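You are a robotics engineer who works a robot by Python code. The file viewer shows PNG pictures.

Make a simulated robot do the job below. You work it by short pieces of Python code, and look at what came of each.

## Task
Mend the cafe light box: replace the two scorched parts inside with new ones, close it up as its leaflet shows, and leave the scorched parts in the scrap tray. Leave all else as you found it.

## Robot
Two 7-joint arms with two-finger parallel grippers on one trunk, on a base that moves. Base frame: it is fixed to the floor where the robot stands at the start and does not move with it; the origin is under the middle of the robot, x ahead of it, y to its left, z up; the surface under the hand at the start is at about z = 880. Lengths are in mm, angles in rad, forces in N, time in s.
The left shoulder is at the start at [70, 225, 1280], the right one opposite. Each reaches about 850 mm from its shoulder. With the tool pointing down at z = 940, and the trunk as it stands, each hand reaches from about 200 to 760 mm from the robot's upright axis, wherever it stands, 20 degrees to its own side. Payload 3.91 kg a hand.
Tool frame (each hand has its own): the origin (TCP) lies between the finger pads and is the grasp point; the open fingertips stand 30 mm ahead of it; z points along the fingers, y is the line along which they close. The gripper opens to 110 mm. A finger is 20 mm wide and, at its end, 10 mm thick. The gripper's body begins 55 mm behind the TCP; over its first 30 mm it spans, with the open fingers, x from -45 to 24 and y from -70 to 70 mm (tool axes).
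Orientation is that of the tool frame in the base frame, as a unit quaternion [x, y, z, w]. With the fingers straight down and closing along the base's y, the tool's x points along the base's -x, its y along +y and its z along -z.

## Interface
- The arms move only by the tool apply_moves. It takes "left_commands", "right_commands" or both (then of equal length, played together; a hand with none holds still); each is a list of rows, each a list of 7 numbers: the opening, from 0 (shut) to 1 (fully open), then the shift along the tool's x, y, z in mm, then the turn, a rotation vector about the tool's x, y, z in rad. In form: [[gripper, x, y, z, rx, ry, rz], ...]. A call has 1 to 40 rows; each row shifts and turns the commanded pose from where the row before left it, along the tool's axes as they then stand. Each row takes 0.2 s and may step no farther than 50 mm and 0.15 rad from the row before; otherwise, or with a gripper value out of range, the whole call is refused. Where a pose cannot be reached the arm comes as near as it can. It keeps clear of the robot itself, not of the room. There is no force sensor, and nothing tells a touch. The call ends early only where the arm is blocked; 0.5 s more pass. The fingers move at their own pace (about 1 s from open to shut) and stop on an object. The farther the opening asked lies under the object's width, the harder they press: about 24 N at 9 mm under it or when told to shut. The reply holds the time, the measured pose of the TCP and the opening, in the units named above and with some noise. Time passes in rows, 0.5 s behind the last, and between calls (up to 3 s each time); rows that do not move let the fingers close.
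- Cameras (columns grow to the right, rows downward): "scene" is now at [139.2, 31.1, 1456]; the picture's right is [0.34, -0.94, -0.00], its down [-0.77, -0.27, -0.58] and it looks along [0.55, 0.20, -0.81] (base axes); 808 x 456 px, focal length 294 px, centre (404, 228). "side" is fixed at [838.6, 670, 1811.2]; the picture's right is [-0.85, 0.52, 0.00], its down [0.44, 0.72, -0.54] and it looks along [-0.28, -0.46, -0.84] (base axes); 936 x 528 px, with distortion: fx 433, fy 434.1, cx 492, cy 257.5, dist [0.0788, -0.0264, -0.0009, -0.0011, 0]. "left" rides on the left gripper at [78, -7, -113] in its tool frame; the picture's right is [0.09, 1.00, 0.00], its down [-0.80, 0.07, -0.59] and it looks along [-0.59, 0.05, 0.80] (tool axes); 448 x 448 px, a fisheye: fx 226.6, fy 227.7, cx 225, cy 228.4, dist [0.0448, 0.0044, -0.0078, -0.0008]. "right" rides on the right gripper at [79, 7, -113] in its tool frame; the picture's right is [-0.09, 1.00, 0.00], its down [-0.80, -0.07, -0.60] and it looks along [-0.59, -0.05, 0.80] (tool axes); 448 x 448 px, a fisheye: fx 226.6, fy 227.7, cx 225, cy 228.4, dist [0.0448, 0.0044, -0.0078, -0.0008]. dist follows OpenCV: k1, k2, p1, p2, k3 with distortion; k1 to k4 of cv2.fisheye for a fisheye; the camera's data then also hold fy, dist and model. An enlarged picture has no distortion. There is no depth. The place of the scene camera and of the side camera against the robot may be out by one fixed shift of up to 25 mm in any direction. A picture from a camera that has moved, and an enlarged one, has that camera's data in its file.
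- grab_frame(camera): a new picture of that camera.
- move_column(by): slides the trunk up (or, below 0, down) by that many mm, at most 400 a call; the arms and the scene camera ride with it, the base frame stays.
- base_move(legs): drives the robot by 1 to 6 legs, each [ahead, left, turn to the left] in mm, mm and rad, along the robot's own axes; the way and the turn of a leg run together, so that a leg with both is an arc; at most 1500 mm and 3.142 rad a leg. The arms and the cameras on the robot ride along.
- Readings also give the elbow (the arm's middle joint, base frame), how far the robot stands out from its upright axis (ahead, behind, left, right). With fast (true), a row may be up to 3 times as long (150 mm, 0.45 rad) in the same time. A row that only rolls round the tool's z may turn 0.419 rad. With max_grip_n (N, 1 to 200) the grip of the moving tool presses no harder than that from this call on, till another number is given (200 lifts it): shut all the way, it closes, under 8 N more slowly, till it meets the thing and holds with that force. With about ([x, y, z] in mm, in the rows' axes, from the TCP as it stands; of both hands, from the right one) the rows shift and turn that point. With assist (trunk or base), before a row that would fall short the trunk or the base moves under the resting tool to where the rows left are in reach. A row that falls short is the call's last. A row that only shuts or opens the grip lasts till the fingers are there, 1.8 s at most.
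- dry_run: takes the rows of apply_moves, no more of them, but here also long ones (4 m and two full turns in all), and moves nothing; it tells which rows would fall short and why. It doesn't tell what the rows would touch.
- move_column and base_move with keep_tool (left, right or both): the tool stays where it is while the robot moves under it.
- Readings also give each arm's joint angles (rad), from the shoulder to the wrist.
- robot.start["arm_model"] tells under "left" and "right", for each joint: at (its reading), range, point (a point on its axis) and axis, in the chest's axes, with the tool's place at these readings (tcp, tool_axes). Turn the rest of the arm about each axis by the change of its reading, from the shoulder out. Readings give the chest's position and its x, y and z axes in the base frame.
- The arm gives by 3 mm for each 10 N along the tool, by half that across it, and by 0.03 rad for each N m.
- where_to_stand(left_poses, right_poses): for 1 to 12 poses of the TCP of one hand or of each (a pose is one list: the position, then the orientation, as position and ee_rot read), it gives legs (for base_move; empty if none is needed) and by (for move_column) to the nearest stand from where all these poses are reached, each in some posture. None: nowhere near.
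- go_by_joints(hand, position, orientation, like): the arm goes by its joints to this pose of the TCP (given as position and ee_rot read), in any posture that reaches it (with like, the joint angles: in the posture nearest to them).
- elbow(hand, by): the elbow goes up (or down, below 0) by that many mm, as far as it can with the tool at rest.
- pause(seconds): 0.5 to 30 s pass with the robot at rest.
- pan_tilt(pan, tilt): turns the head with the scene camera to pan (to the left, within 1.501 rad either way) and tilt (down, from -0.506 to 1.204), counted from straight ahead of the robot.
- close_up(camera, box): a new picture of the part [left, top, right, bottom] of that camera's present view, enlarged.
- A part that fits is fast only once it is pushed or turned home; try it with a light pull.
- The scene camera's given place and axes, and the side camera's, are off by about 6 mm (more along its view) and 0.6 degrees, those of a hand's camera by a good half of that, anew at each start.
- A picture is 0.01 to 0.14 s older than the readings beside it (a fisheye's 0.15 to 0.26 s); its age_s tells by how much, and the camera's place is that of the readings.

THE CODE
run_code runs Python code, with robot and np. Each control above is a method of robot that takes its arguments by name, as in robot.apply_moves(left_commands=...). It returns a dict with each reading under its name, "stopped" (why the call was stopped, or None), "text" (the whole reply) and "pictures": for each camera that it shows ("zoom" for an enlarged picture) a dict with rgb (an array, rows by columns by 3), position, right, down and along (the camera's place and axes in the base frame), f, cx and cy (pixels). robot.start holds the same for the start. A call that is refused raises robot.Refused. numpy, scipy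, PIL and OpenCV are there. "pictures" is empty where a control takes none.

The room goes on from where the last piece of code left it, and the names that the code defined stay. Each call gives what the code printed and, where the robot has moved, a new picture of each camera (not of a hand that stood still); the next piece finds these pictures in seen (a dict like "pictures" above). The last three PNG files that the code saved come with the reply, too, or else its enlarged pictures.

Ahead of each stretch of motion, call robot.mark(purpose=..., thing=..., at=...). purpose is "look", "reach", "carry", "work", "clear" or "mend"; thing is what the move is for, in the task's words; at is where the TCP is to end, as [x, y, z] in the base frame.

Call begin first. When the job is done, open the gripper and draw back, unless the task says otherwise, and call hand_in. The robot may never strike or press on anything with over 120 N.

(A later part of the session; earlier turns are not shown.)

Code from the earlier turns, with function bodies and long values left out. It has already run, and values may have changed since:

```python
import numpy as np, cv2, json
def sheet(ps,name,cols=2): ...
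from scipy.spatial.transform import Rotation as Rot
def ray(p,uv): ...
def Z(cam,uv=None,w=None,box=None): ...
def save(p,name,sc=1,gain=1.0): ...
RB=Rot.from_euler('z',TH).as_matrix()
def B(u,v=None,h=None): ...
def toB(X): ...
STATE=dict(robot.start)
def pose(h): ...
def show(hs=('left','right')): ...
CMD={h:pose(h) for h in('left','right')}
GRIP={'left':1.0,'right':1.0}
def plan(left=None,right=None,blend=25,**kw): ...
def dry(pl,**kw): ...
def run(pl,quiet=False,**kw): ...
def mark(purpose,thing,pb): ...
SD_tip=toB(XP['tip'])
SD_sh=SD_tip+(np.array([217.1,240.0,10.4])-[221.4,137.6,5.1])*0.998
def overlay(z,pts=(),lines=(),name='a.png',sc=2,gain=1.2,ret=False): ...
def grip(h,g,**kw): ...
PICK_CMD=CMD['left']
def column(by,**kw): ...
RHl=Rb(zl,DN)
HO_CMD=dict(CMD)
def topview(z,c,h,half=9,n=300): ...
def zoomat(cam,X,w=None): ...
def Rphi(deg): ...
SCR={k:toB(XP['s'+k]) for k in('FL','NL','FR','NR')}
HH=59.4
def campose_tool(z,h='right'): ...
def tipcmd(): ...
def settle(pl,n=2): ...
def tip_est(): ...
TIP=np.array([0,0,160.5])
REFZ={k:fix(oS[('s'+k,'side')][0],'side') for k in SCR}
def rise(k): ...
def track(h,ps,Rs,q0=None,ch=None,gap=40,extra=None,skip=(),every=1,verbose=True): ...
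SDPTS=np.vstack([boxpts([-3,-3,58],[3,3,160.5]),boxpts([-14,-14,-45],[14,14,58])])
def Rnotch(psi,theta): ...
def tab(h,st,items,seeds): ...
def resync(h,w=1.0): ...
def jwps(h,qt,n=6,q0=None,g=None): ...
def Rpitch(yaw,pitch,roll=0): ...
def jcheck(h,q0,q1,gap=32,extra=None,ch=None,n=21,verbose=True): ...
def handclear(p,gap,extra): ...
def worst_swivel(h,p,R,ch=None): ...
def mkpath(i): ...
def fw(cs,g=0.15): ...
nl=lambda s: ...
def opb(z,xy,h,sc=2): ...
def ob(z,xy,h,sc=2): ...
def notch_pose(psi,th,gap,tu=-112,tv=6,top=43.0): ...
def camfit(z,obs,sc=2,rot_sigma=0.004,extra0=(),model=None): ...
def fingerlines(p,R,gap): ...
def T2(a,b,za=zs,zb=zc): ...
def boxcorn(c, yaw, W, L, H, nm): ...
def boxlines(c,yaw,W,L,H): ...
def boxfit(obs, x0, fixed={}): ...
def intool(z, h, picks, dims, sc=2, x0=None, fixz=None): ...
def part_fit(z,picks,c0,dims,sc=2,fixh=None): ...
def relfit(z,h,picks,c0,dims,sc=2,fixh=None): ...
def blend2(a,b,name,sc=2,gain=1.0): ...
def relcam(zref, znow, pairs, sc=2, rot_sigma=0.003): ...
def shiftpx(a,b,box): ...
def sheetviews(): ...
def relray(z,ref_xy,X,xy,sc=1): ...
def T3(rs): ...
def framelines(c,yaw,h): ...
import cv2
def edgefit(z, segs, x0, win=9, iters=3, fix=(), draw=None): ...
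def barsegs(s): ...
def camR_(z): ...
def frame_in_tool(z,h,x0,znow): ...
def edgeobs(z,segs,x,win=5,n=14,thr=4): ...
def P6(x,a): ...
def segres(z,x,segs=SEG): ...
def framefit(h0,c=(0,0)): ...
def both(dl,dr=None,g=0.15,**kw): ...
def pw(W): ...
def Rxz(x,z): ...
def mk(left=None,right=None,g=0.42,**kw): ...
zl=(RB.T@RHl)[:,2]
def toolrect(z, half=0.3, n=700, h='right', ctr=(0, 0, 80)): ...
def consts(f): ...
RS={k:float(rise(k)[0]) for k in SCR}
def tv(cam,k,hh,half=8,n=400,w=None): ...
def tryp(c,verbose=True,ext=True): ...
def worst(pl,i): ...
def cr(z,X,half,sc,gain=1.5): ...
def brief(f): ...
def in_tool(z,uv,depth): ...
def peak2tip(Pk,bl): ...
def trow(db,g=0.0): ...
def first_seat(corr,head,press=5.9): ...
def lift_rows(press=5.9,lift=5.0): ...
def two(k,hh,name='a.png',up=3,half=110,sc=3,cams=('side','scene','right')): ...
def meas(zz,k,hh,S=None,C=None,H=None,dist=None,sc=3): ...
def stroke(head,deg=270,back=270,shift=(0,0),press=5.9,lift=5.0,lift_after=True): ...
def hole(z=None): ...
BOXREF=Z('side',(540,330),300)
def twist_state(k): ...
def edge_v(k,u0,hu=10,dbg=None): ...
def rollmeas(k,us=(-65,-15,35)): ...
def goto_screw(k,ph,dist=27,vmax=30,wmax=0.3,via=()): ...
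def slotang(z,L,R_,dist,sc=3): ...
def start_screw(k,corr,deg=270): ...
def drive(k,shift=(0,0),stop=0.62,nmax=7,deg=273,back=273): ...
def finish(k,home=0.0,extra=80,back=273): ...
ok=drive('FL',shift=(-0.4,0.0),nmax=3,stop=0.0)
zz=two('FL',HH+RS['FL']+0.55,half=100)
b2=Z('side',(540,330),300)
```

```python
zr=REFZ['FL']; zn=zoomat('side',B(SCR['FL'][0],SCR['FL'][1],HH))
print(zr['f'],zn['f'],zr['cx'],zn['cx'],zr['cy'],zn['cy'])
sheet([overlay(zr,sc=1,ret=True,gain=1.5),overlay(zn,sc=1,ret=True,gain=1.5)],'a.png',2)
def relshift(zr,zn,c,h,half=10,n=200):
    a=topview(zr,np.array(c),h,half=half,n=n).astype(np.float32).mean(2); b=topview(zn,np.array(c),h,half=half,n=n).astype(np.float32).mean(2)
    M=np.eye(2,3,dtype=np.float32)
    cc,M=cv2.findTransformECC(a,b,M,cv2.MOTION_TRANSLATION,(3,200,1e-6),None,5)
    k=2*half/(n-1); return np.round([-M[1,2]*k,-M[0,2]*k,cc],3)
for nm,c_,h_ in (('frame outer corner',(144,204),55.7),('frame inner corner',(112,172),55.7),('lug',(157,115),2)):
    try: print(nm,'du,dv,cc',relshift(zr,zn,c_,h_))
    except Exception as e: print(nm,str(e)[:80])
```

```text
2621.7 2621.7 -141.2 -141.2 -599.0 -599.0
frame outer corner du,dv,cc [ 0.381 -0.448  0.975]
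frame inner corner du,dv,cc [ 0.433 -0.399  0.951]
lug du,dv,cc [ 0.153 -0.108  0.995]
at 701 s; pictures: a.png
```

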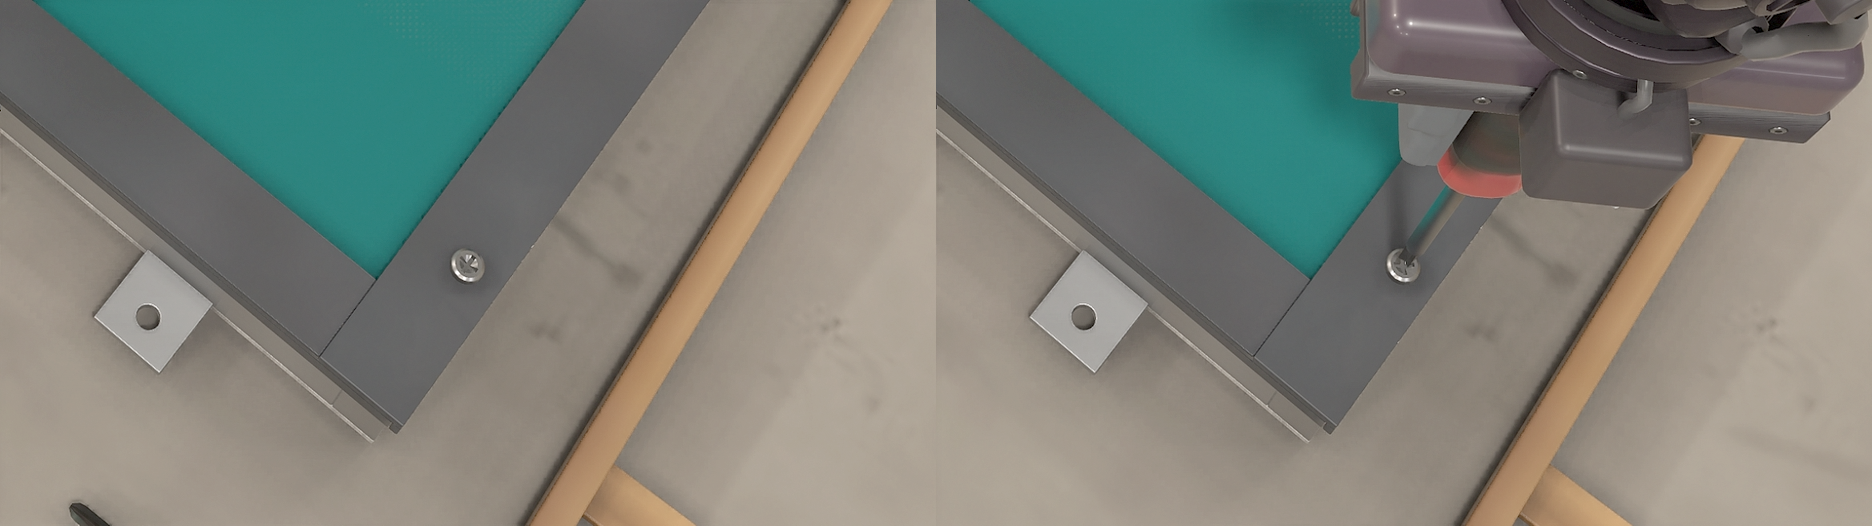

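```python
pL,RL=HO_CMD['left']; pR,RR=HO_CMD['right']
relp=RL.T@(pR-pL); print('right TCP in left tool',relp, 'phi',np.degrees(np.arctan2(*(RB.T@RR)[[1,0],0])))
print('left cmd',toB(CMD['left'][0]),GRIP, 'pick',toB(PICK_CMD[0]))
AX=np.array([90.,191.,306.])         # right TCP at the hand-over
RHr2=Rphi(-33)
HL=AX-np.array([0,0,46.])-22*zl      # left TCP
print(HL)
# left: in to the grip, then on to the hover over the old place
Pp=toB(PICK_CMD[0]); Rp_=PICK_CMD[1]
from scipy.spatial.transform import Slerp as _S
sl=_S([0,1],Rot.from_matrix([RHl,Rp_])); print('turn',np.degrees((Rot.from_matrix(RHl).inv()*Rot.from_matrix(Rp_)).magnitude()))
WL1=[(B(*HL),RHl,0.45)]
WL2=[(B(150,225,265),sl(0.5).as_matrix(),None),(B(Pp[0],Pp[1],Pp[2]+200),Rp_,None),(B(Pp[0],Pp[1],Pp[2]+150),Rp_,None)]
SDL=np.array([[114-(160.5-p[2]),p[1],22+p[0]] for p in SDPTS])
pl=plan(left=WL1+WL2,blend=5)
r=dry(pl)
q=track('left',pl['left']['ps'],pl['left']['Rs'],gap=30,extra=SDL,every=2)
```

```text
right TCP in left tool [-45.712   0.799  20.776] phi -32.968377489404595
left cmd [-100.  380.  281.] {'left': 0.55, 'right': 0.0} pick [213.326 249.25   34.2  ]
[ 74.444 206.556 260.   ]
turn 147.05990999852142
dry 27 rows: left hand would fall short: row 14, 15, 16, 17, 18, 19, 20, 21, 22, 23, 24, 25, 26, 27 (row 14: the arm would meet the other arm; short by 6.0 mm and 0.087 rad; another posture of the arm reaches the last pose; with assist the robot looks for a place from which the rows are in reach)
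0 0.0 0.42 [ 0.12  1.43 -1.22  2.09  0.67  0.44  0.89] [-402.  678.  508.] arm (208, 'rail2') hand (163, 'rail2') load (165, 'table')
2 0.0 0.51 [ 0.27  1.18 -1.19  2.    0.47  0.29  0.84] [-373.  656.  444.] arm (201, 'rail2') hand (161, 'rail2') load (127, 'box')
4 0.0 0.68 [ 0.41  0.91 -1.19  1.84  0.33  0.19  0.8 ] [-326.  613.  389.] arm (206, 'table') hand (132, 'box') load (95, 'box')
6 0.0 0.77 [ 0.45  0.75 -1.16  1.75  0.31  0.03  0.86] [-302.  579.  363.] arm (188, 'box') hand (115, 'box') load (90, 'box')
8 0.0 0.72 [ 0.42  0.68 -1.1   1.79  0.33 -0.23  0.97] [-303.  564.  349.] arm (194, 'box') hand (126, 'box') load (92, 'box')
10 0.0 0.71 [ 0.41  0.59 -1.04  1.8   0.34 -0.51  1.07] [-297.  543.  336.] arm (209, 'box') hand (135, 'box') load (99, 'box')
12 0.0 0.73 [ 0.43  0.48 -0.97  1.78  0.32 -0.78  1.18] [-284.  515.  325.] arm (228, 'box') hand (153, 'box') load (108, 'box')
14 0.0 0.75 [ 0.46  0.35 -0.89  1.72  0.27 -1.03  1.29] [-267.  480.  317.] arm (242, 'rail2') hand (176, 'box') load (120, 'box')
16 0.0 0.62 [ 0.5   0.22 -0.79  1.6   0.22 -1.23  1.4 ] [-249.  442.  316.] arm (241, 'rail2') hand (169, 'box') load (110, 'roll')
18 0.0 0.48 [ 0.56  0.08 -0.67  1.45  0.16 -1.4   1.5 ] [-228.  404.  324.] arm (233, 'roll') hand (163, 'roll') load (94, 'roll')
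20 0.0 0.35 [ 0.66 -0.05 -0.53  1.24  0.11 -1.52  1.62] [-203.  369.  343.] arm (192, 'roll') hand (147, 'roll') load (88, 'roll')
22 0.0 0.25 [ 0.8  -0.15 -0.37  0.96  0.04 -1.6   1.76] [-173.  342.  376.] arm (146, 'roll') hand (123, 'roll') load (88, 'roll')
24 0.0 0.2 [ 0.96 -0.2  -0.22  0.64 -0.11 -1.58  1.96] [-146.  332.  417.] arm (110, 'roll') hand (102, 'roll') load (93, 'roll')
26 0.1 0.21 [ 1.   -0.2  -0.24  0.47 -0.23 -1.43  2.08] [-140.  334.  427.] arm (110, 'roll') hand (102, 'roll') load (93, 'roll')
at 701 s; pictures: scene, side
```

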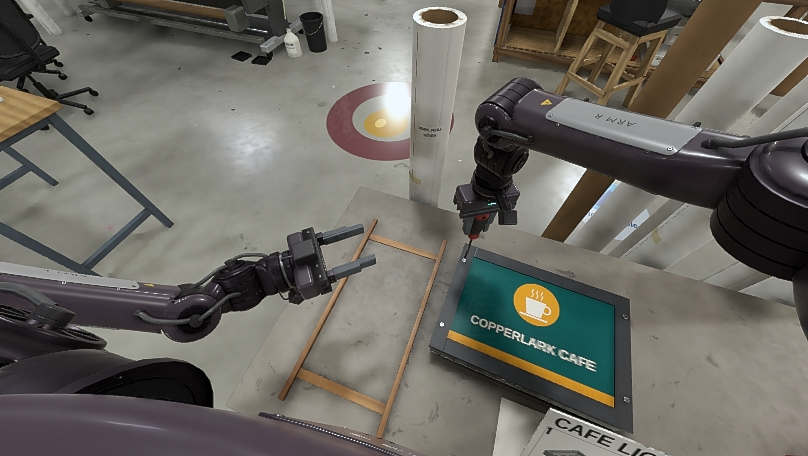

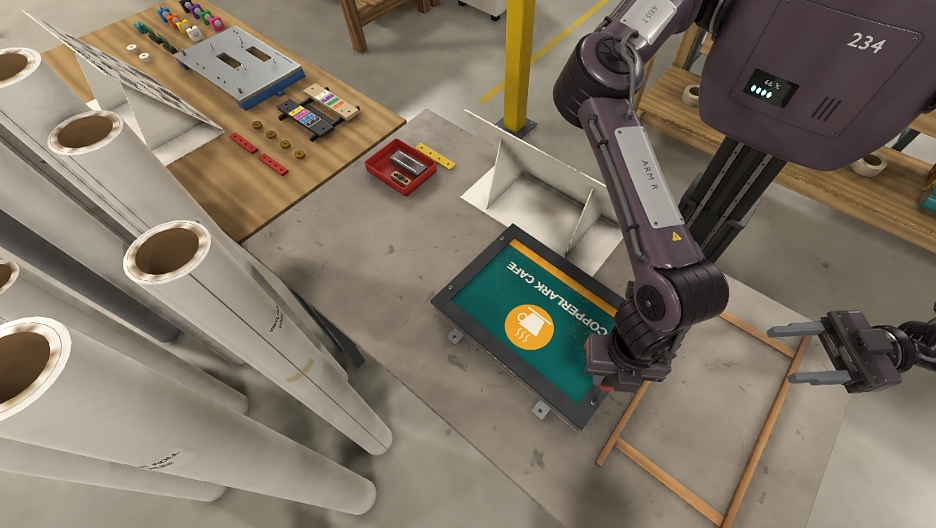

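```python
p0=toB(CMD['right'][0])
WR=[(B(p0[0],p0[1],p0[2]+25),CMD['right'][1],None),(B(AX[0],AX[1],AX[2]-15),Rphi(-75),None),(B(*AX),RHr2,None)]
pl=plan(left=[(B(*(HL-50*zl)),RHl,0.5)],right=WR,blend=15,vend=10); settle(pl,1)
t=robot.dry_run(left_commands=pl['left']['rows'],right_commands=pl['right']['rows'])['text']; print(len(pl['left']['rows']),t[:300])
if 'every row is in reach' in t:
    mark('carry','screwdriver',AX)
    run(pl)
    zL=Z('left',(225,160),200)
    t_,R_=campose_tool(zL,'left')
    pts=[t_+R_@np.array([x,0,72.]) for x in (-16,0,12.,114)]
    a=overlay(zL,pts=pts,sc=2,ret=True,gain=1.5)
    zS=zoomat('scene',B(*(HL)),150)
    sheet([a,overlay(zS,sc=1,ret=True,gain=1.4)],'a.png',2)
```

```text
18 every row is in reach
left err (array([0.3, 0.1, 0. ]), array([-6. ,  3.7, -6.8]))
right err (array([0.6, 0.5, 1.2]), array([-4.5, -0.1,  6.1]))
left tcp [ 39.404 242.052 260.017] z [ 0.702 -0.712  0.002] x [-0.004 -0.006 -1.   ] gap 54.6 q [ 0.377  0.927 -1.147  1.862  0.311  0.194  0.799] elbow [-336.  612.  381.]
right tcp [ 90.601 191.548 307.217] z [ 0.    -0.004 -1.   ] x [ 0.842 -0.539  0.003] gap 31.2 q [ 2.009 -0.068 -2.279  1.258 -0.979  0.627  0.412] elbow [-107.  -19.  677.]
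base [-462.175  151.696] 0.054 chest [51.5, 383.6, 1439.0] t 705.2
at 705 s; pictures: scene, right, left, side, a.png
```

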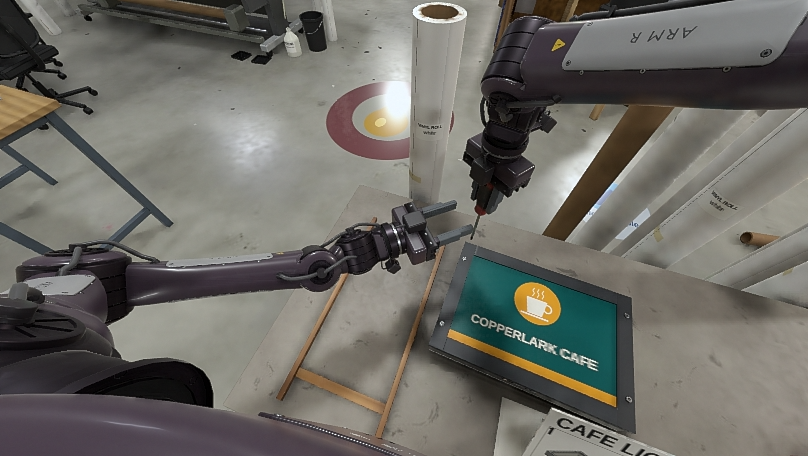

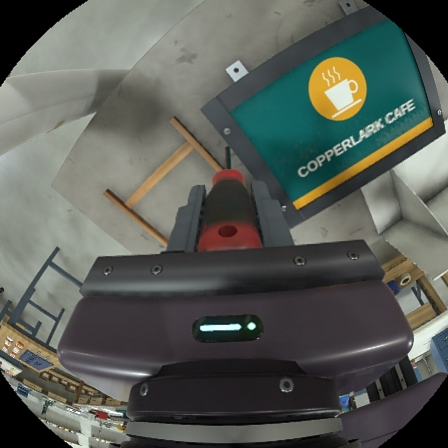

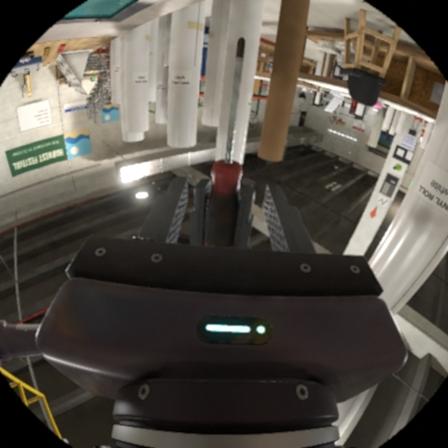

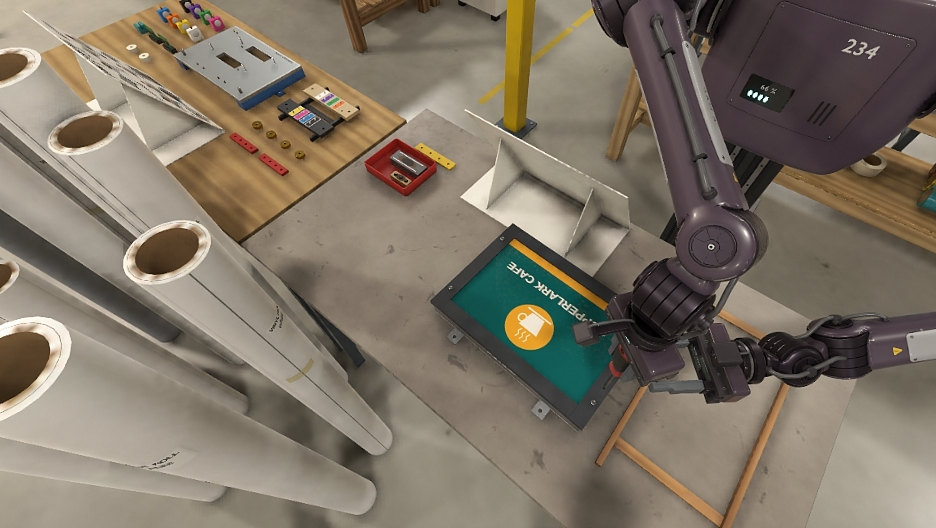

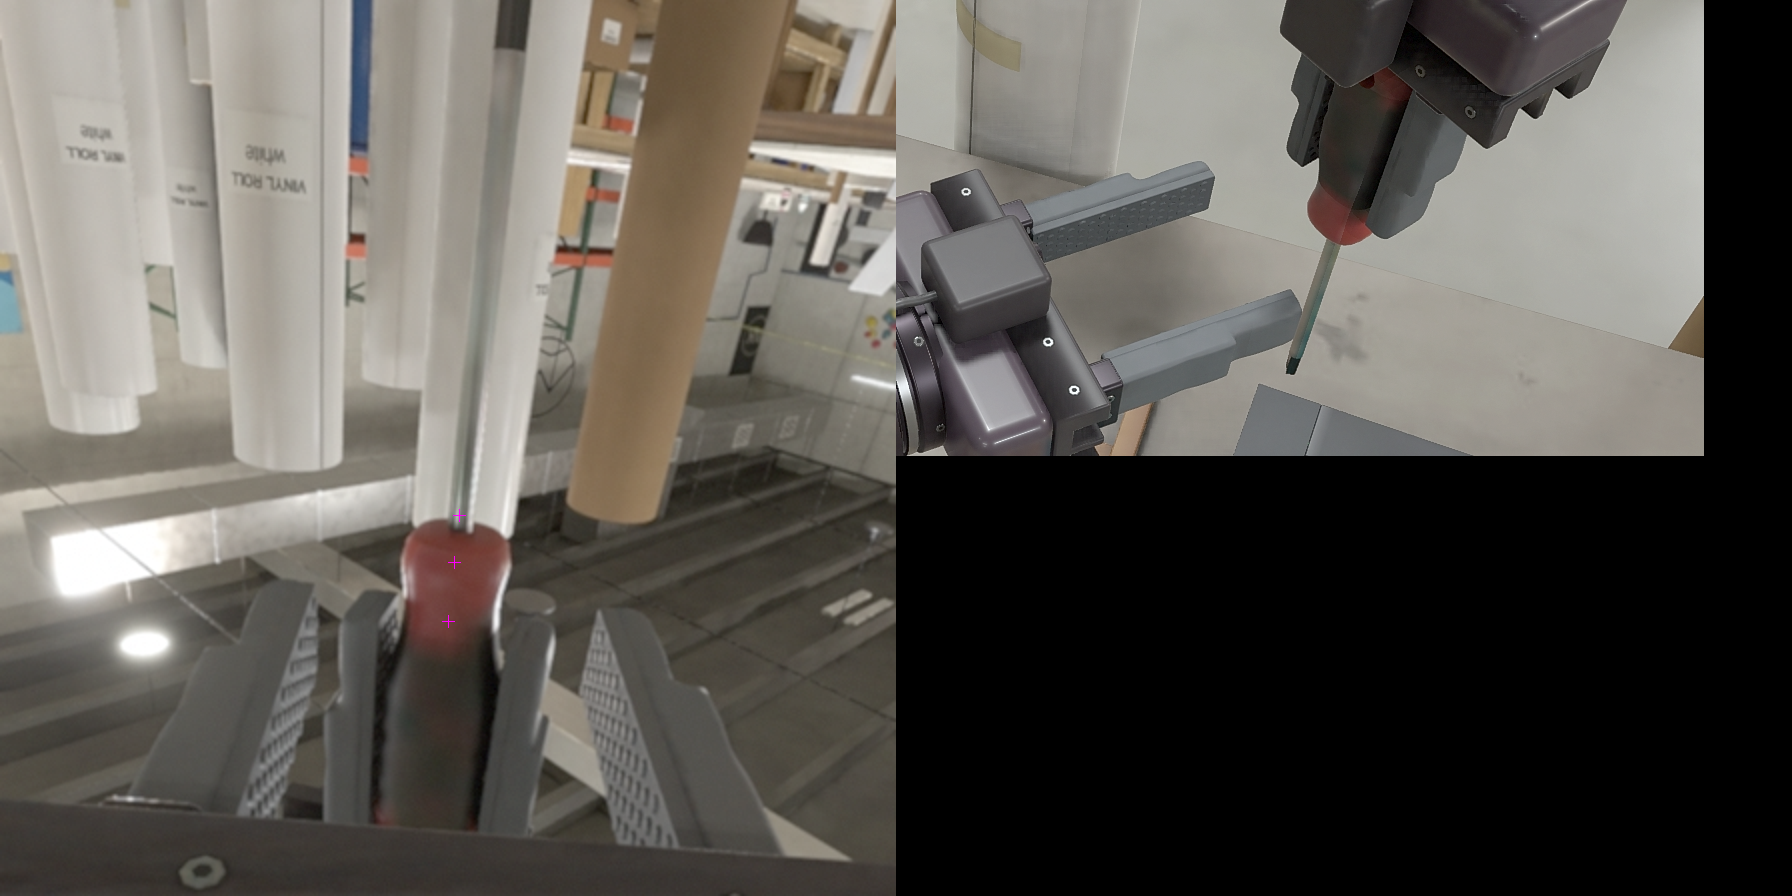

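```python
zT=Z('left',(240,48),40); zJ=Z('left',(227,168),44)
sheet([overlay(zT,sc=2,ret=True,gain=1.5),overlay(zJ,sc=2,ret=True,gain=2.2)],'a.png',2)
print([rise(k) for k in ('FL','FR','NR')])
```

```text
[array([-0.57, -0.09,  0.99]), array([ 0.03, -0.03,  1.  ]), array([-0.03,  0.01,  1.  ])]
at 705 s; pictures: a.png
```

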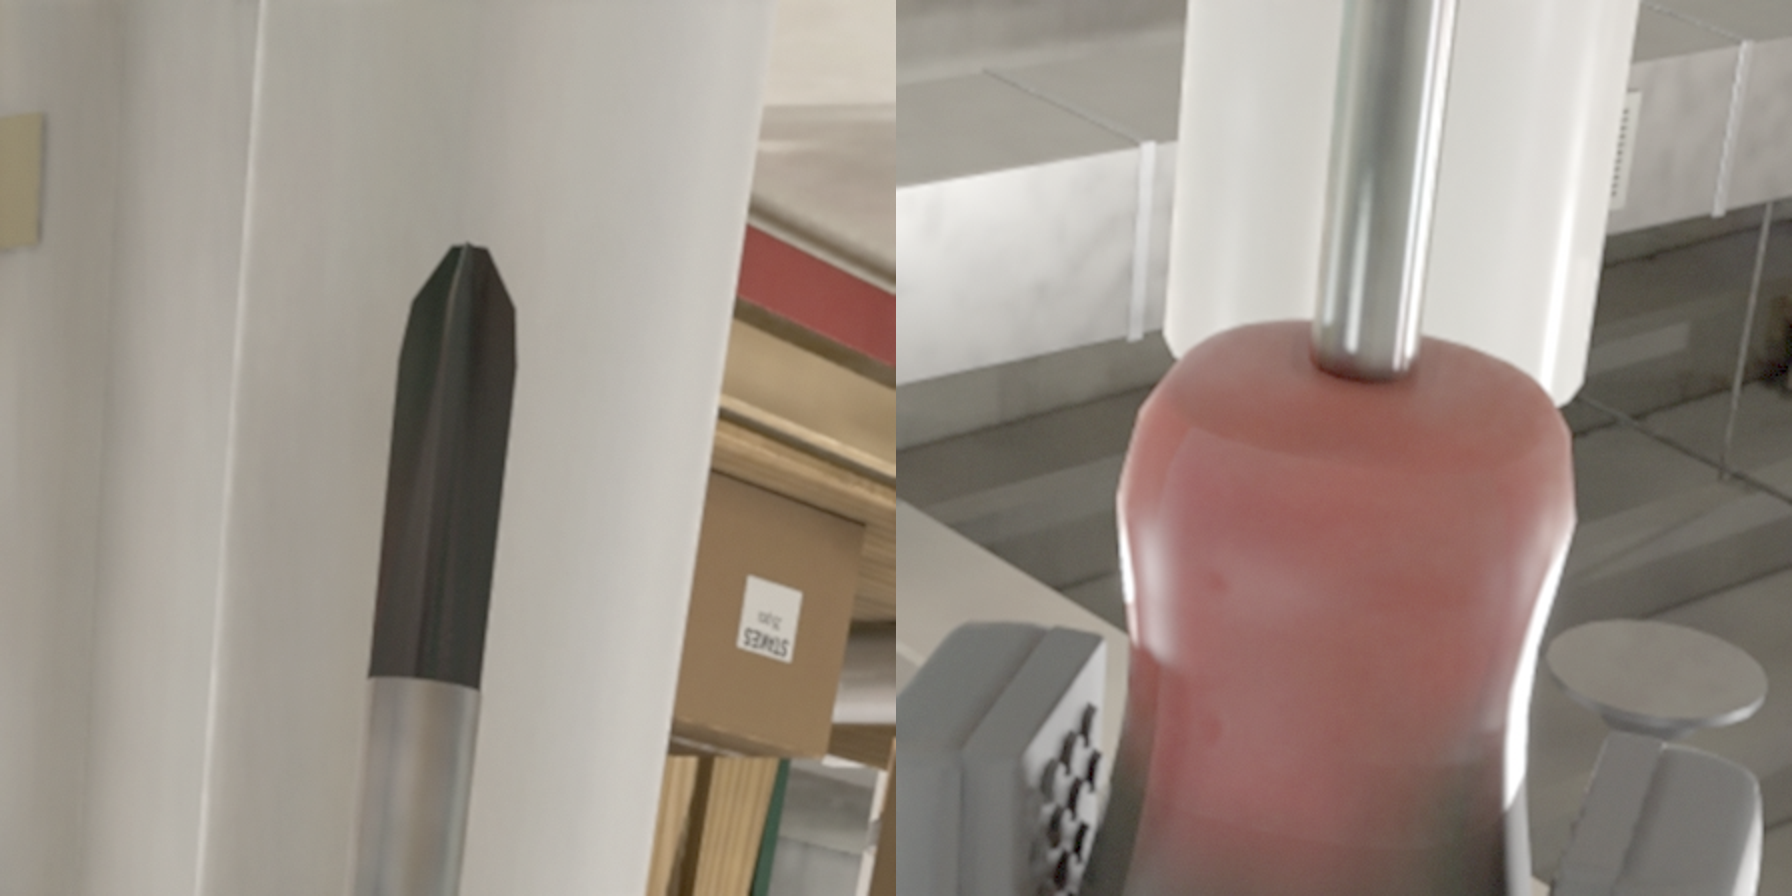

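```python
def in_toolL(z,uv,depth):
    t,R=campose_tool(z,'left'); o,d=ray(z,uv); o=(o-t)@R; d=d@R
    return o+d*(depth-o[2])/d[2]
for dep in (68,72,76):
    a=in_toolL(zT,(468/2,246/2),dep); b=in_toolL(zJ,((1366-896)/2,362/2),dep); print(dep,a.round(1),b.round(1),np.linalg.norm(a-b).round(1))
pl_,Rl_=pose('left'); pr_,Rr_=pose('right')
print('by readings: tip',(pr_+Rr_@TIP-pl_)@Rl_,'joint',(pr_+Rr_@np.array([0,0,58.])-pl_)@Rl_)
```

```text
68 [110.    0.5  68. ] [10.3  0.6 68. ] 99.7
72 [110.7   0.7  72. ] [ 8.9  0.7 72. ] 101.9
76 [111.5   0.8  76. ] [ 7.4  0.9 76. ] 104.0
by readings: tip [113.117   0.973  72.305] joint [10.917  0.876 72.08 ]
at 705 s; pictures: none, as the robot has not moved
```

```python
pG=CMD['left'][0]+RHl@np.array([-1.5,0.6,50.3])
mark('reach','screwdriver',toB(pG))
pl=plan(left=[(pG,RHl,0.4)],vmax=25,vend=8)
t=robot.dry_run(left_commands=pl['left']['rows'])['text']; print(t[:200])
run(pl)
grip('left',0.0,max_grip_n=200)
show()
zL=Z('left',(225,160),200)
zS=zoomat('scene',B(*(HL)),110)
sheet([overlay(zL,sc=2,ret=True,gain=1.6),overlay(zS,sc=1,ret=True,gain=1.4)],'a.png',2)
```

```text
every row is in reach
left err (array([-1.1, -1.3, -1.1]), array([-0.3, -3.2, -6.8]))
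left tcp [ 74.016 205.471 260.417] z [ 0.702 -0.712  0.002] x [ 0.003 -0.    -1.   ] gap 43.9 q [ 0.454  0.777 -1.147  1.752  0.246  0.15   0.778] elbow [-310.  581.  363.]
base [-462.175  151.696] 0.054 chest [51.7, 383.7, 1439.0] t 706.2
left tcp [ 75.908 205.819 260.517] z [ 0.703 -0.712  0.002] x [ 0.    -0.002 -1.   ] gap 26.6 q [ 0.473  0.782 -1.171  1.751  0.264  0.145  0.792] elbow [-307.  581.  364.]
right tcp [ 90.35  191.417 307.217] z [-0.003 -0.005 -1.   ] x [ 0.843 -0.538  0.001] gap 31.2 q [ 2.009 -0.07  -2.281  1.258 -0.981  0.63   0.412] elbow [-105.  -16.  677.]
base [-462.175  151.696] 0.054 chest [52.0, 383.7, 1439.2] t 707.3
at 707 s; pictures: scene, left, side, a.png
```

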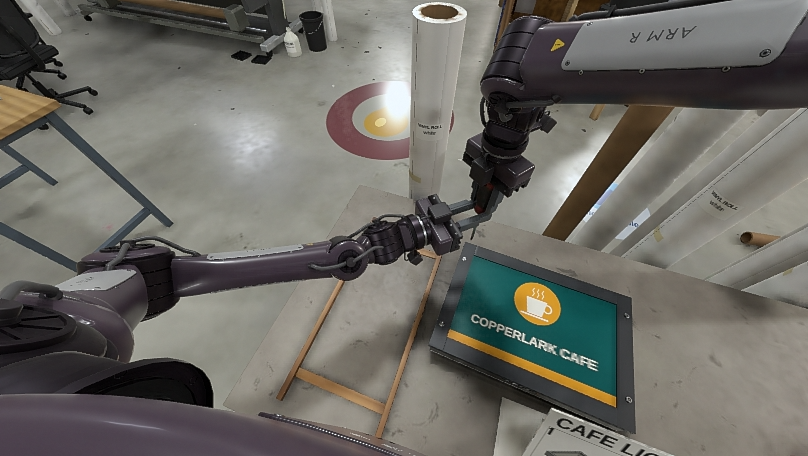

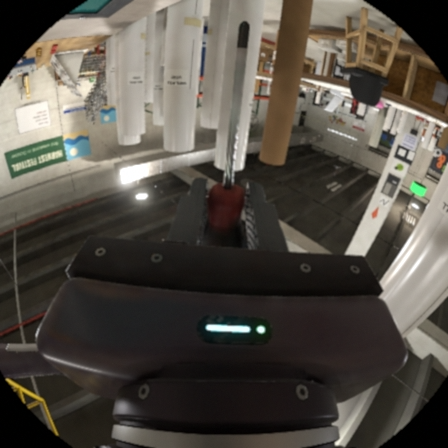

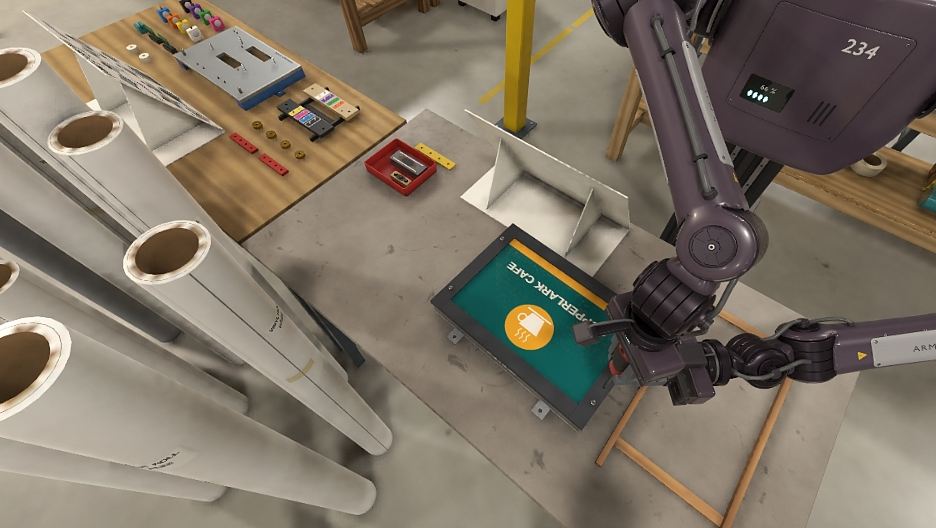

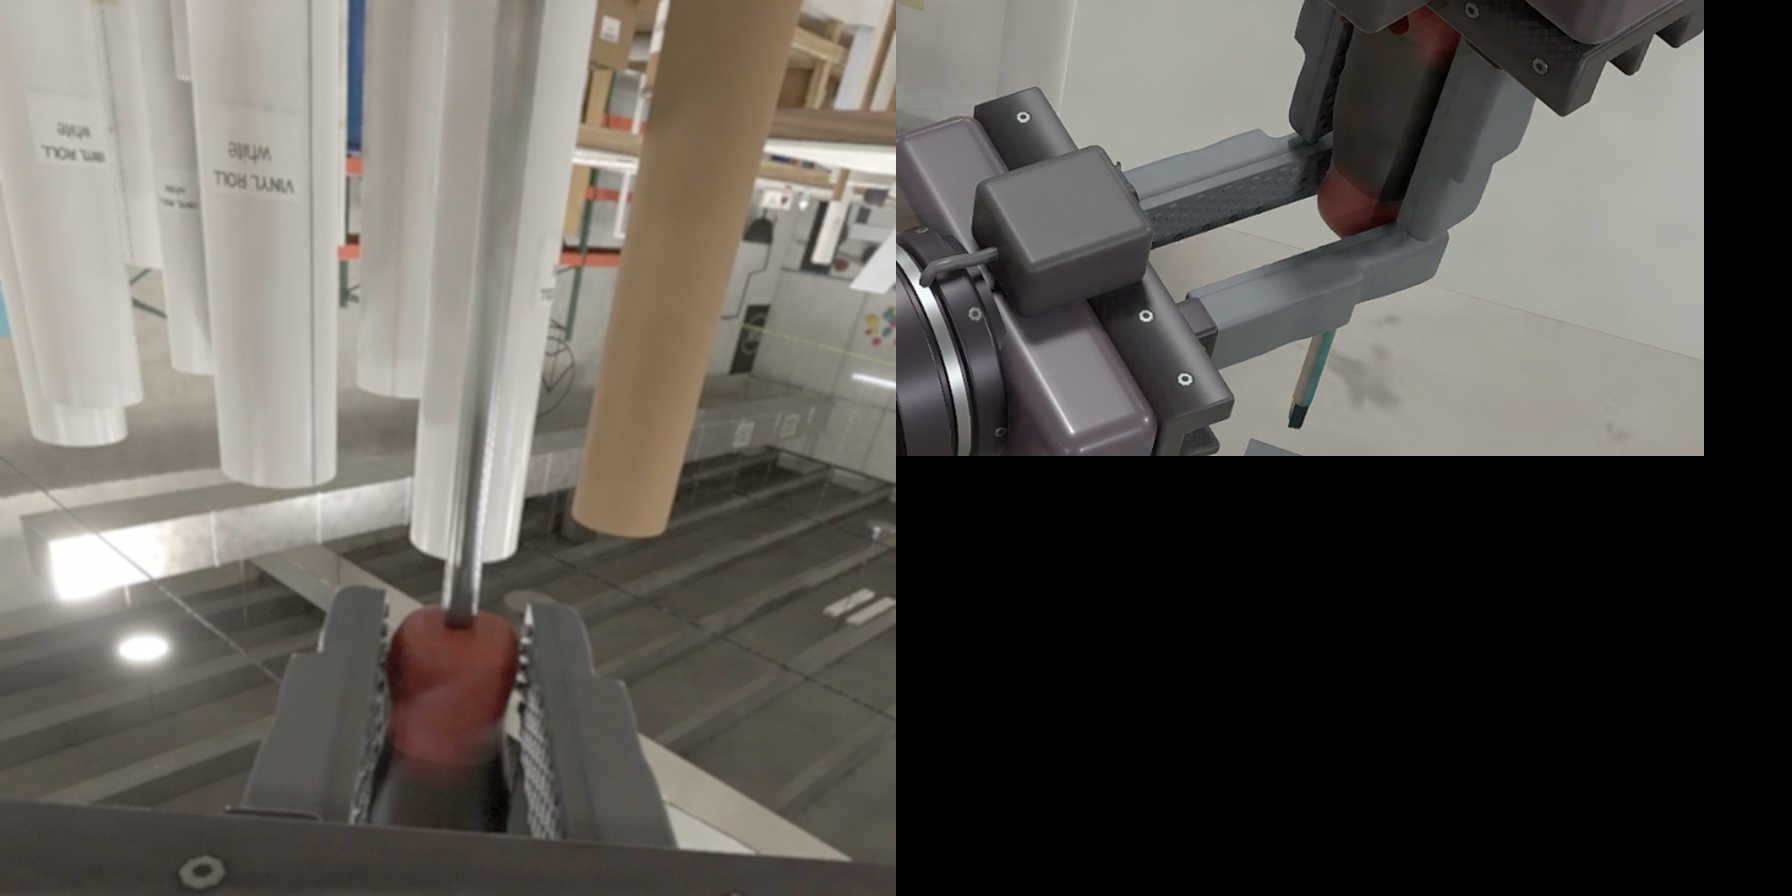

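```python
def merge(plL,plR,delayL=0):
    L=plL['left']; R=plR['right']; n=max(len(L['rows'])+delayL,len(R['rows']))
    def pad(D,h,pre):
        post=n-pre-len(D['rows']); g0=GRIP[h]; g1=D['rows'][-1][0]
        rows=[[g0,0,0,0,0,0,0]]*pre+[list(map(float,r)) for r in D['rows']]+[[float(g1),0,0,0,0,0,0]]*post
        ps=np.array([CMD[h][0]]*pre+list(D['ps'])+[D['ps'][-1]]*post); Rs=np.array([CMD[h][1]]*pre+list(D['Rs'])+[D['Rs'][-1]]*post)
        return dict(rows=rows,ps=ps,Rs=Rs,gs=np.array([r[0] for r in rows]))
    return {'left':pad(L,'left',delayL),'right':pad(R,'right',0)}
xr=(RB.T@RHr2)[:,0]
REST_R=np.array([10.,-190.,370.])
mark('clear','screwdriver',REST_R)
grip('right',0.5)
show()
plR=plan(right=[(B(*(AX+xr*30+[0,0,25])),RHr2,None),(B(*(AX+xr*60+[0,-30,55])),RHr2,None),(B(*REST_R),Rphi(-20),0.6)],blend=20)
plL=plan(left=[(B(150,228,265),sl(0.5).as_matrix(),None),(B(Pp[0],Pp[1],Pp[2]+200),Rp_,None)],blend=20,wmax=0.13)
pl=merge(plL,plR,delayL=5); settle(pl,1)
t=robot.dry_run(left_commands=pl['left']['rows'],right_commands=pl['right']['rows'])['text']; print(len(pl['left']['rows']),t[:300])
q=track('right',plR['right']['ps'],plR['right']['Rs'],gap=60,every=3)
zL=Z('left',(225,160),200); save(overlay(zL,sc=2,ret=True,gain=1.6),'a.png')
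```

```text
left tcp [ 75.006 204.949 260.017] z [ 0.704 -0.71   0.   ] x [-0.001 -0.001 -1.   ] gap 26.6 q [ 0.471  0.782 -1.171  1.752  0.264  0.145  0.791] elbow [-307.  581.  364.]
right tcp [ 90.923 191.237 307.617] z [ 0.001  0.002 -1.   ] x [ 0.843 -0.538 -0.   ] gap 54.3 q [ 2.009 -0.063 -2.278  1.262 -0.977  0.623  0.412] elbow [-104.  -19.  676.]
base [-462.175  151.696] 0.054 chest [51.9, 383.6, 1439.2] t 708.4
28 every row is in reach
0 0.0 0.34 [ 1.98 -0.05 -2.23  1.16 -1.09  0.63  0.29] [-98. -23. 668.] arm (221, 'roll') hand (219, 'roll')
3 0.0 0.31 [ 2.09  0.22 -2.25  1.33 -1.15  0.62  0.09] [-110. -103.  697.] arm (283, 'board') hand (277, 'box')
6 0.0 0.25 [ 2.22  0.63 -2.29  1.67 -1.21  0.47 -0.12] [-158. -219.  702.] arm (283, 'board') hand (255, 'board')
9 0.0 0.11 [ 2.35  0.96 -2.37  1.81 -1.35  0.37 -0.43] [-223. -298.  679.] arm (283, 'board') hand (213, 'board')
11 0.1 0.05 [ 2.41  1.08 -2.4   1.82 -1.42  0.33 -0.56] [-247. -318.  666.] arm (283, 'board') hand (198, 'board')
at 708 s; pictures: scene, right, left, side, a.png
```

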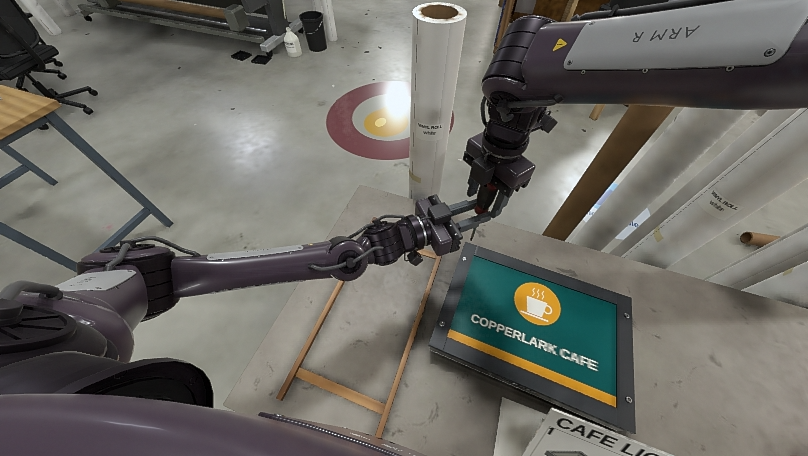

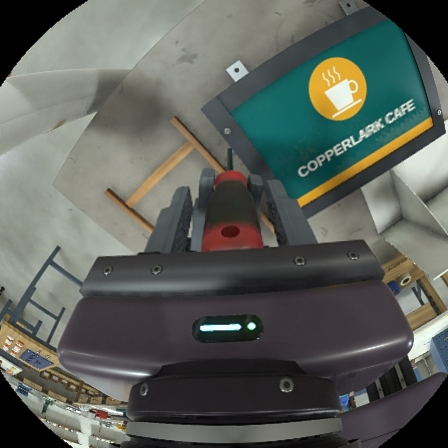

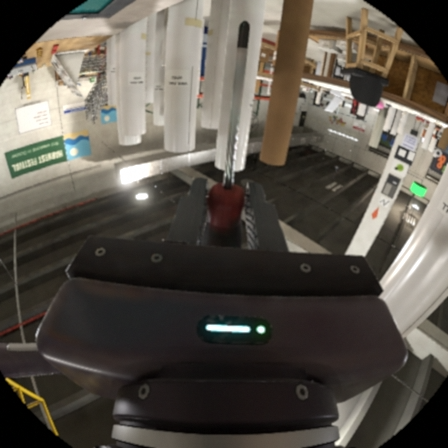

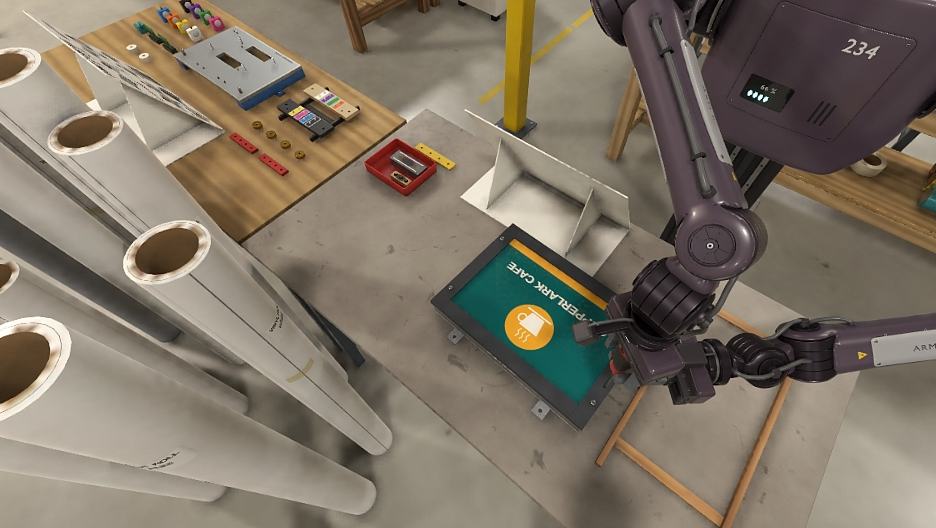

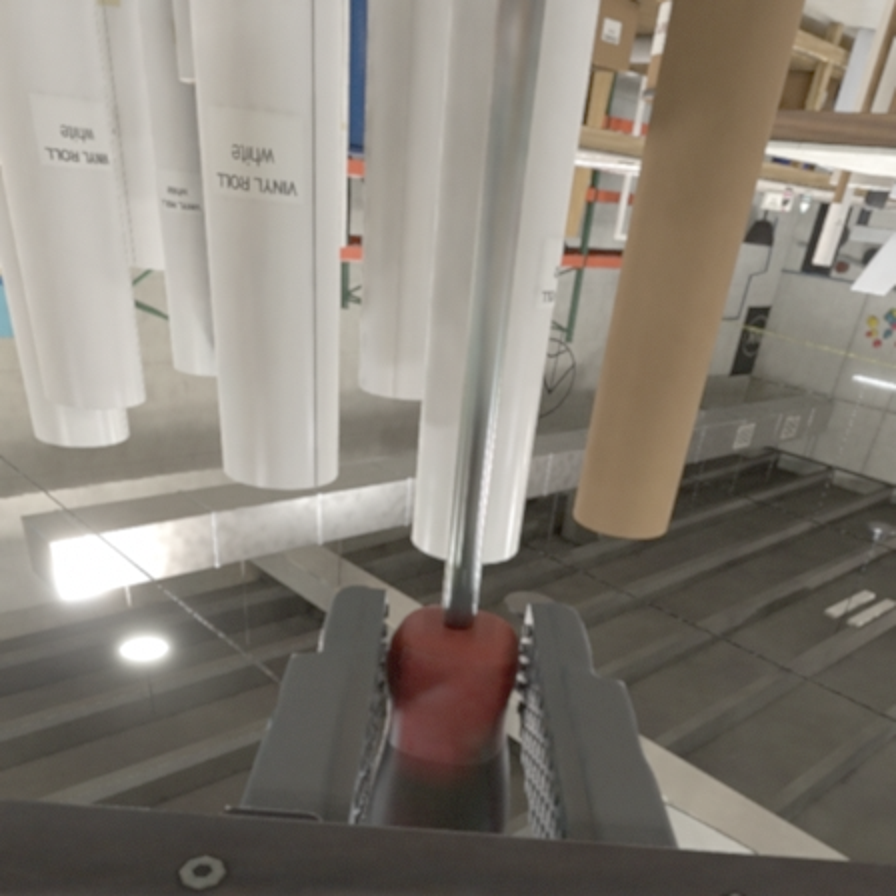

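```python
REST_R=np.array([30.,-170.,350.])
plR=plan(right=[(B(*(AX+xr*32+[0,0,22])),RHr2,None),(B(*(AX+xr*60+[0,-30,45])),RHr2,None),(B(*REST_R),Rphi(-20),0.6)],blend=15)
pl=merge(plL,plR,delayL=5); settle(pl,1)
t=robot.dry_run(left_commands=pl['left']['rows'],right_commands=pl['right']['rows'])['text']; print(len(pl['left']['rows']),t[:300])
if 'every row is in reach' in t:
    mark('carry','screwdriver',Pp)
    run(pl)
    zL=Z('left',(235,110),230)
    ov=[B(*SD_tip),B(*SD_sh)]
    save(overlay(zL,pts=ov,sc=2,ret=True,gain=1.4),'a.png')
    print([rise(k) for k in SCR])
```

```text
28 every row is in reach
left err (array([ 0.2, -1.8, -0.6]), array([ 2.6,  0.5, -5.5]))
right err (array([ 2.4,  1.7, -0.4]), array([ 1.9, -0.6,  6.1]))
left tcp [213.548 247.407 233.617] z [ 0.058  0.056 -0.997] x [ 0.036 -0.998 -0.054] gap 26.6 q [ 0.955 -0.236 -0.276  0.698  0.363 -1.63   1.539] elbow [-150.  318.  411.]
right tcp [  32.368 -168.271  349.617] z [ 0.001  0.002 -1.   ] x [ 0.942 -0.336 -0.   ] gap 65.6 q [ 2.328  0.977 -2.405  1.791 -1.314  0.344 -0.485] elbow [-225. -303.  671.]
base [-462.175  151.696] 0.054 chest [53.9, 379.9, 1438.7] t 714.9
[array([-0.66, -0.09,  0.97]), array([-0.44,  0.03,  0.98]), array([ 0.03, -0.03,  1.  ]), array([-0.03,  0.01,  1.  ])]
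at 715 s; pictures: scene, right, left, side, a.png
```

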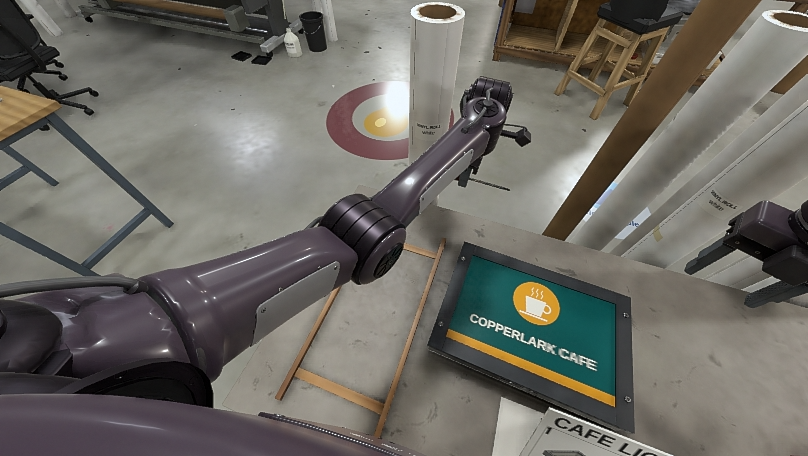

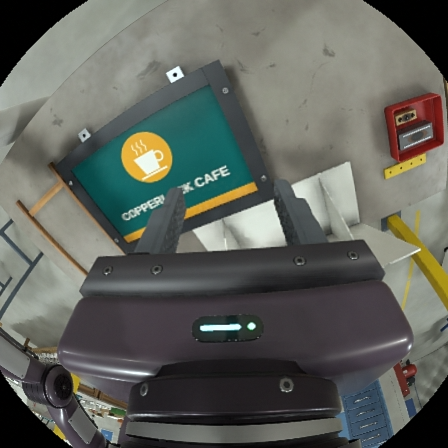

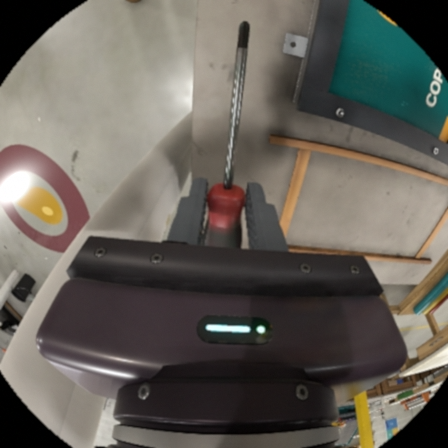

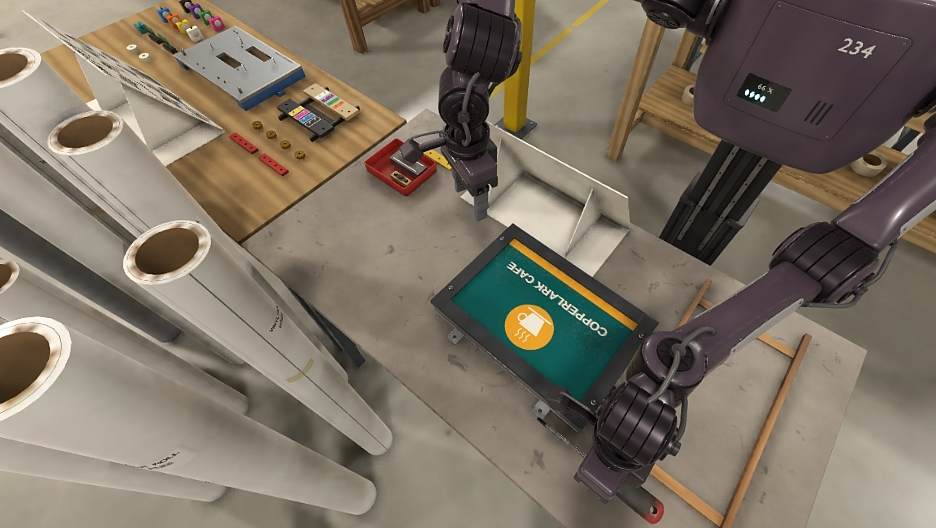

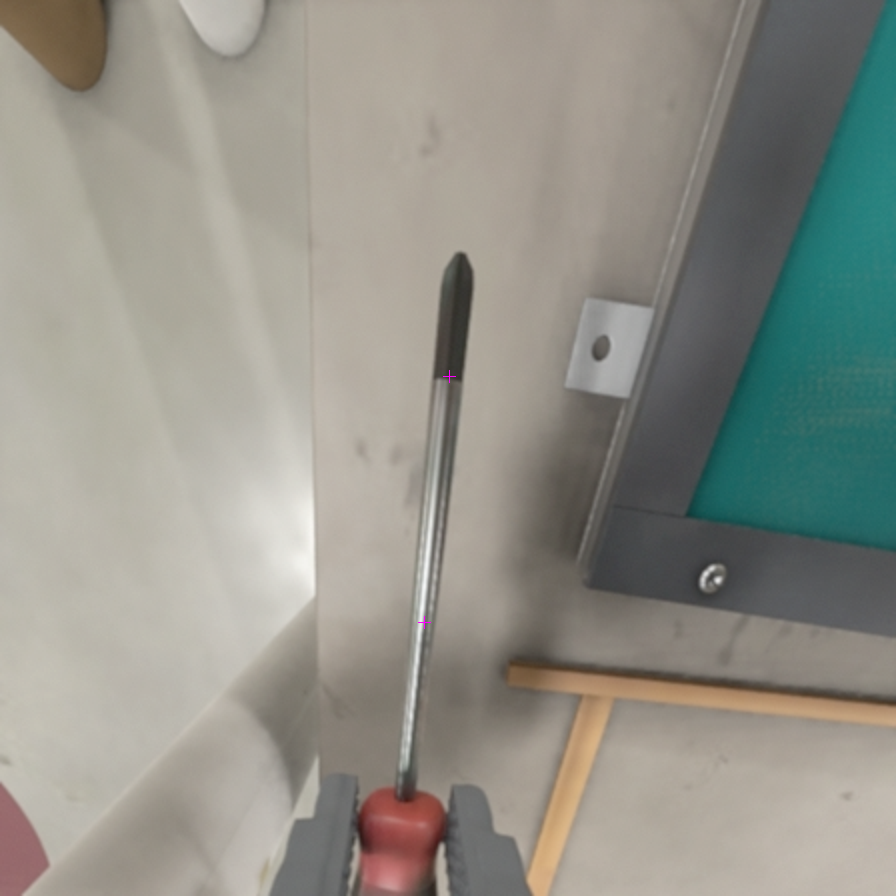

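```python
column(-160)
pl=plan(left=[(B(Pp[0]+0.5,Pp[1]+0.5,Pp[2]+0.6),Rp_,None)],vmax=16,vend=4); settle(pl,1)
t=robot.dry_run(left_commands=pl['left']['rows'])['text']; print(len(pl['left']['rows']),t[:300])
if 'every row is in reach' in t:
    run(pl)
zL=Z('left',(235,110),230)
zS=zoomat('side',B(218,230,10),130)
sheet([overlay(zL,pts=ov,sc=2,ret=True,gain=1.3),overlay(zS,pts=ov,sc=1,ret=True,gain=1.3)],'a.png',2)
```

```text
[(array([ 0. , -0.4,  1. ]), array([ 5.4,  0.1, -5.4])), (array([1.5, 1.5, 1.5]), array([ 1.9, -0.6,  6.1]))]
left tcp [213.366 248.828  75.217] z [ 0.058  0.059 -0.997] x [ 0.036 -0.998 -0.057] gap 26.6 q [ 0.958 -0.236 -0.274  0.693  0.356 -1.628  1.546] elbow [-150.  318.  249.]
right tcp [  31.55  -168.538  191.517] z [ 0.001  0.002 -1.   ] x [ 0.942 -0.336 -0.   ] gap 65.6 q [ 2.346  0.965 -2.428  1.791 -1.299  0.356 -0.482] elbow [-225. -300.  520.]
base [-462.175  151.696] 0.054 chest [52.6, 379.9, 1278.8] t 717.5
4 every row is in reach
left err (array([ 0.1, -2.1,  0. ]), array([ 2.6,  0.5, -5.5]))
left tcp [213.925 247.604  34.817] z [ 0.058  0.056 -0.997] x [ 0.036 -0.998 -0.054] gap 26.8 q [ 0.96  -0.253 -0.236  0.574  0.335 -1.508  1.559] elbow [-151.  313.  252.]
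base [-462.175  151.696] 0.054 chest [53.0, 379.9, 1278.8] t 718.4
at 718 s; pictures: scene, right, left, side, a.png
```

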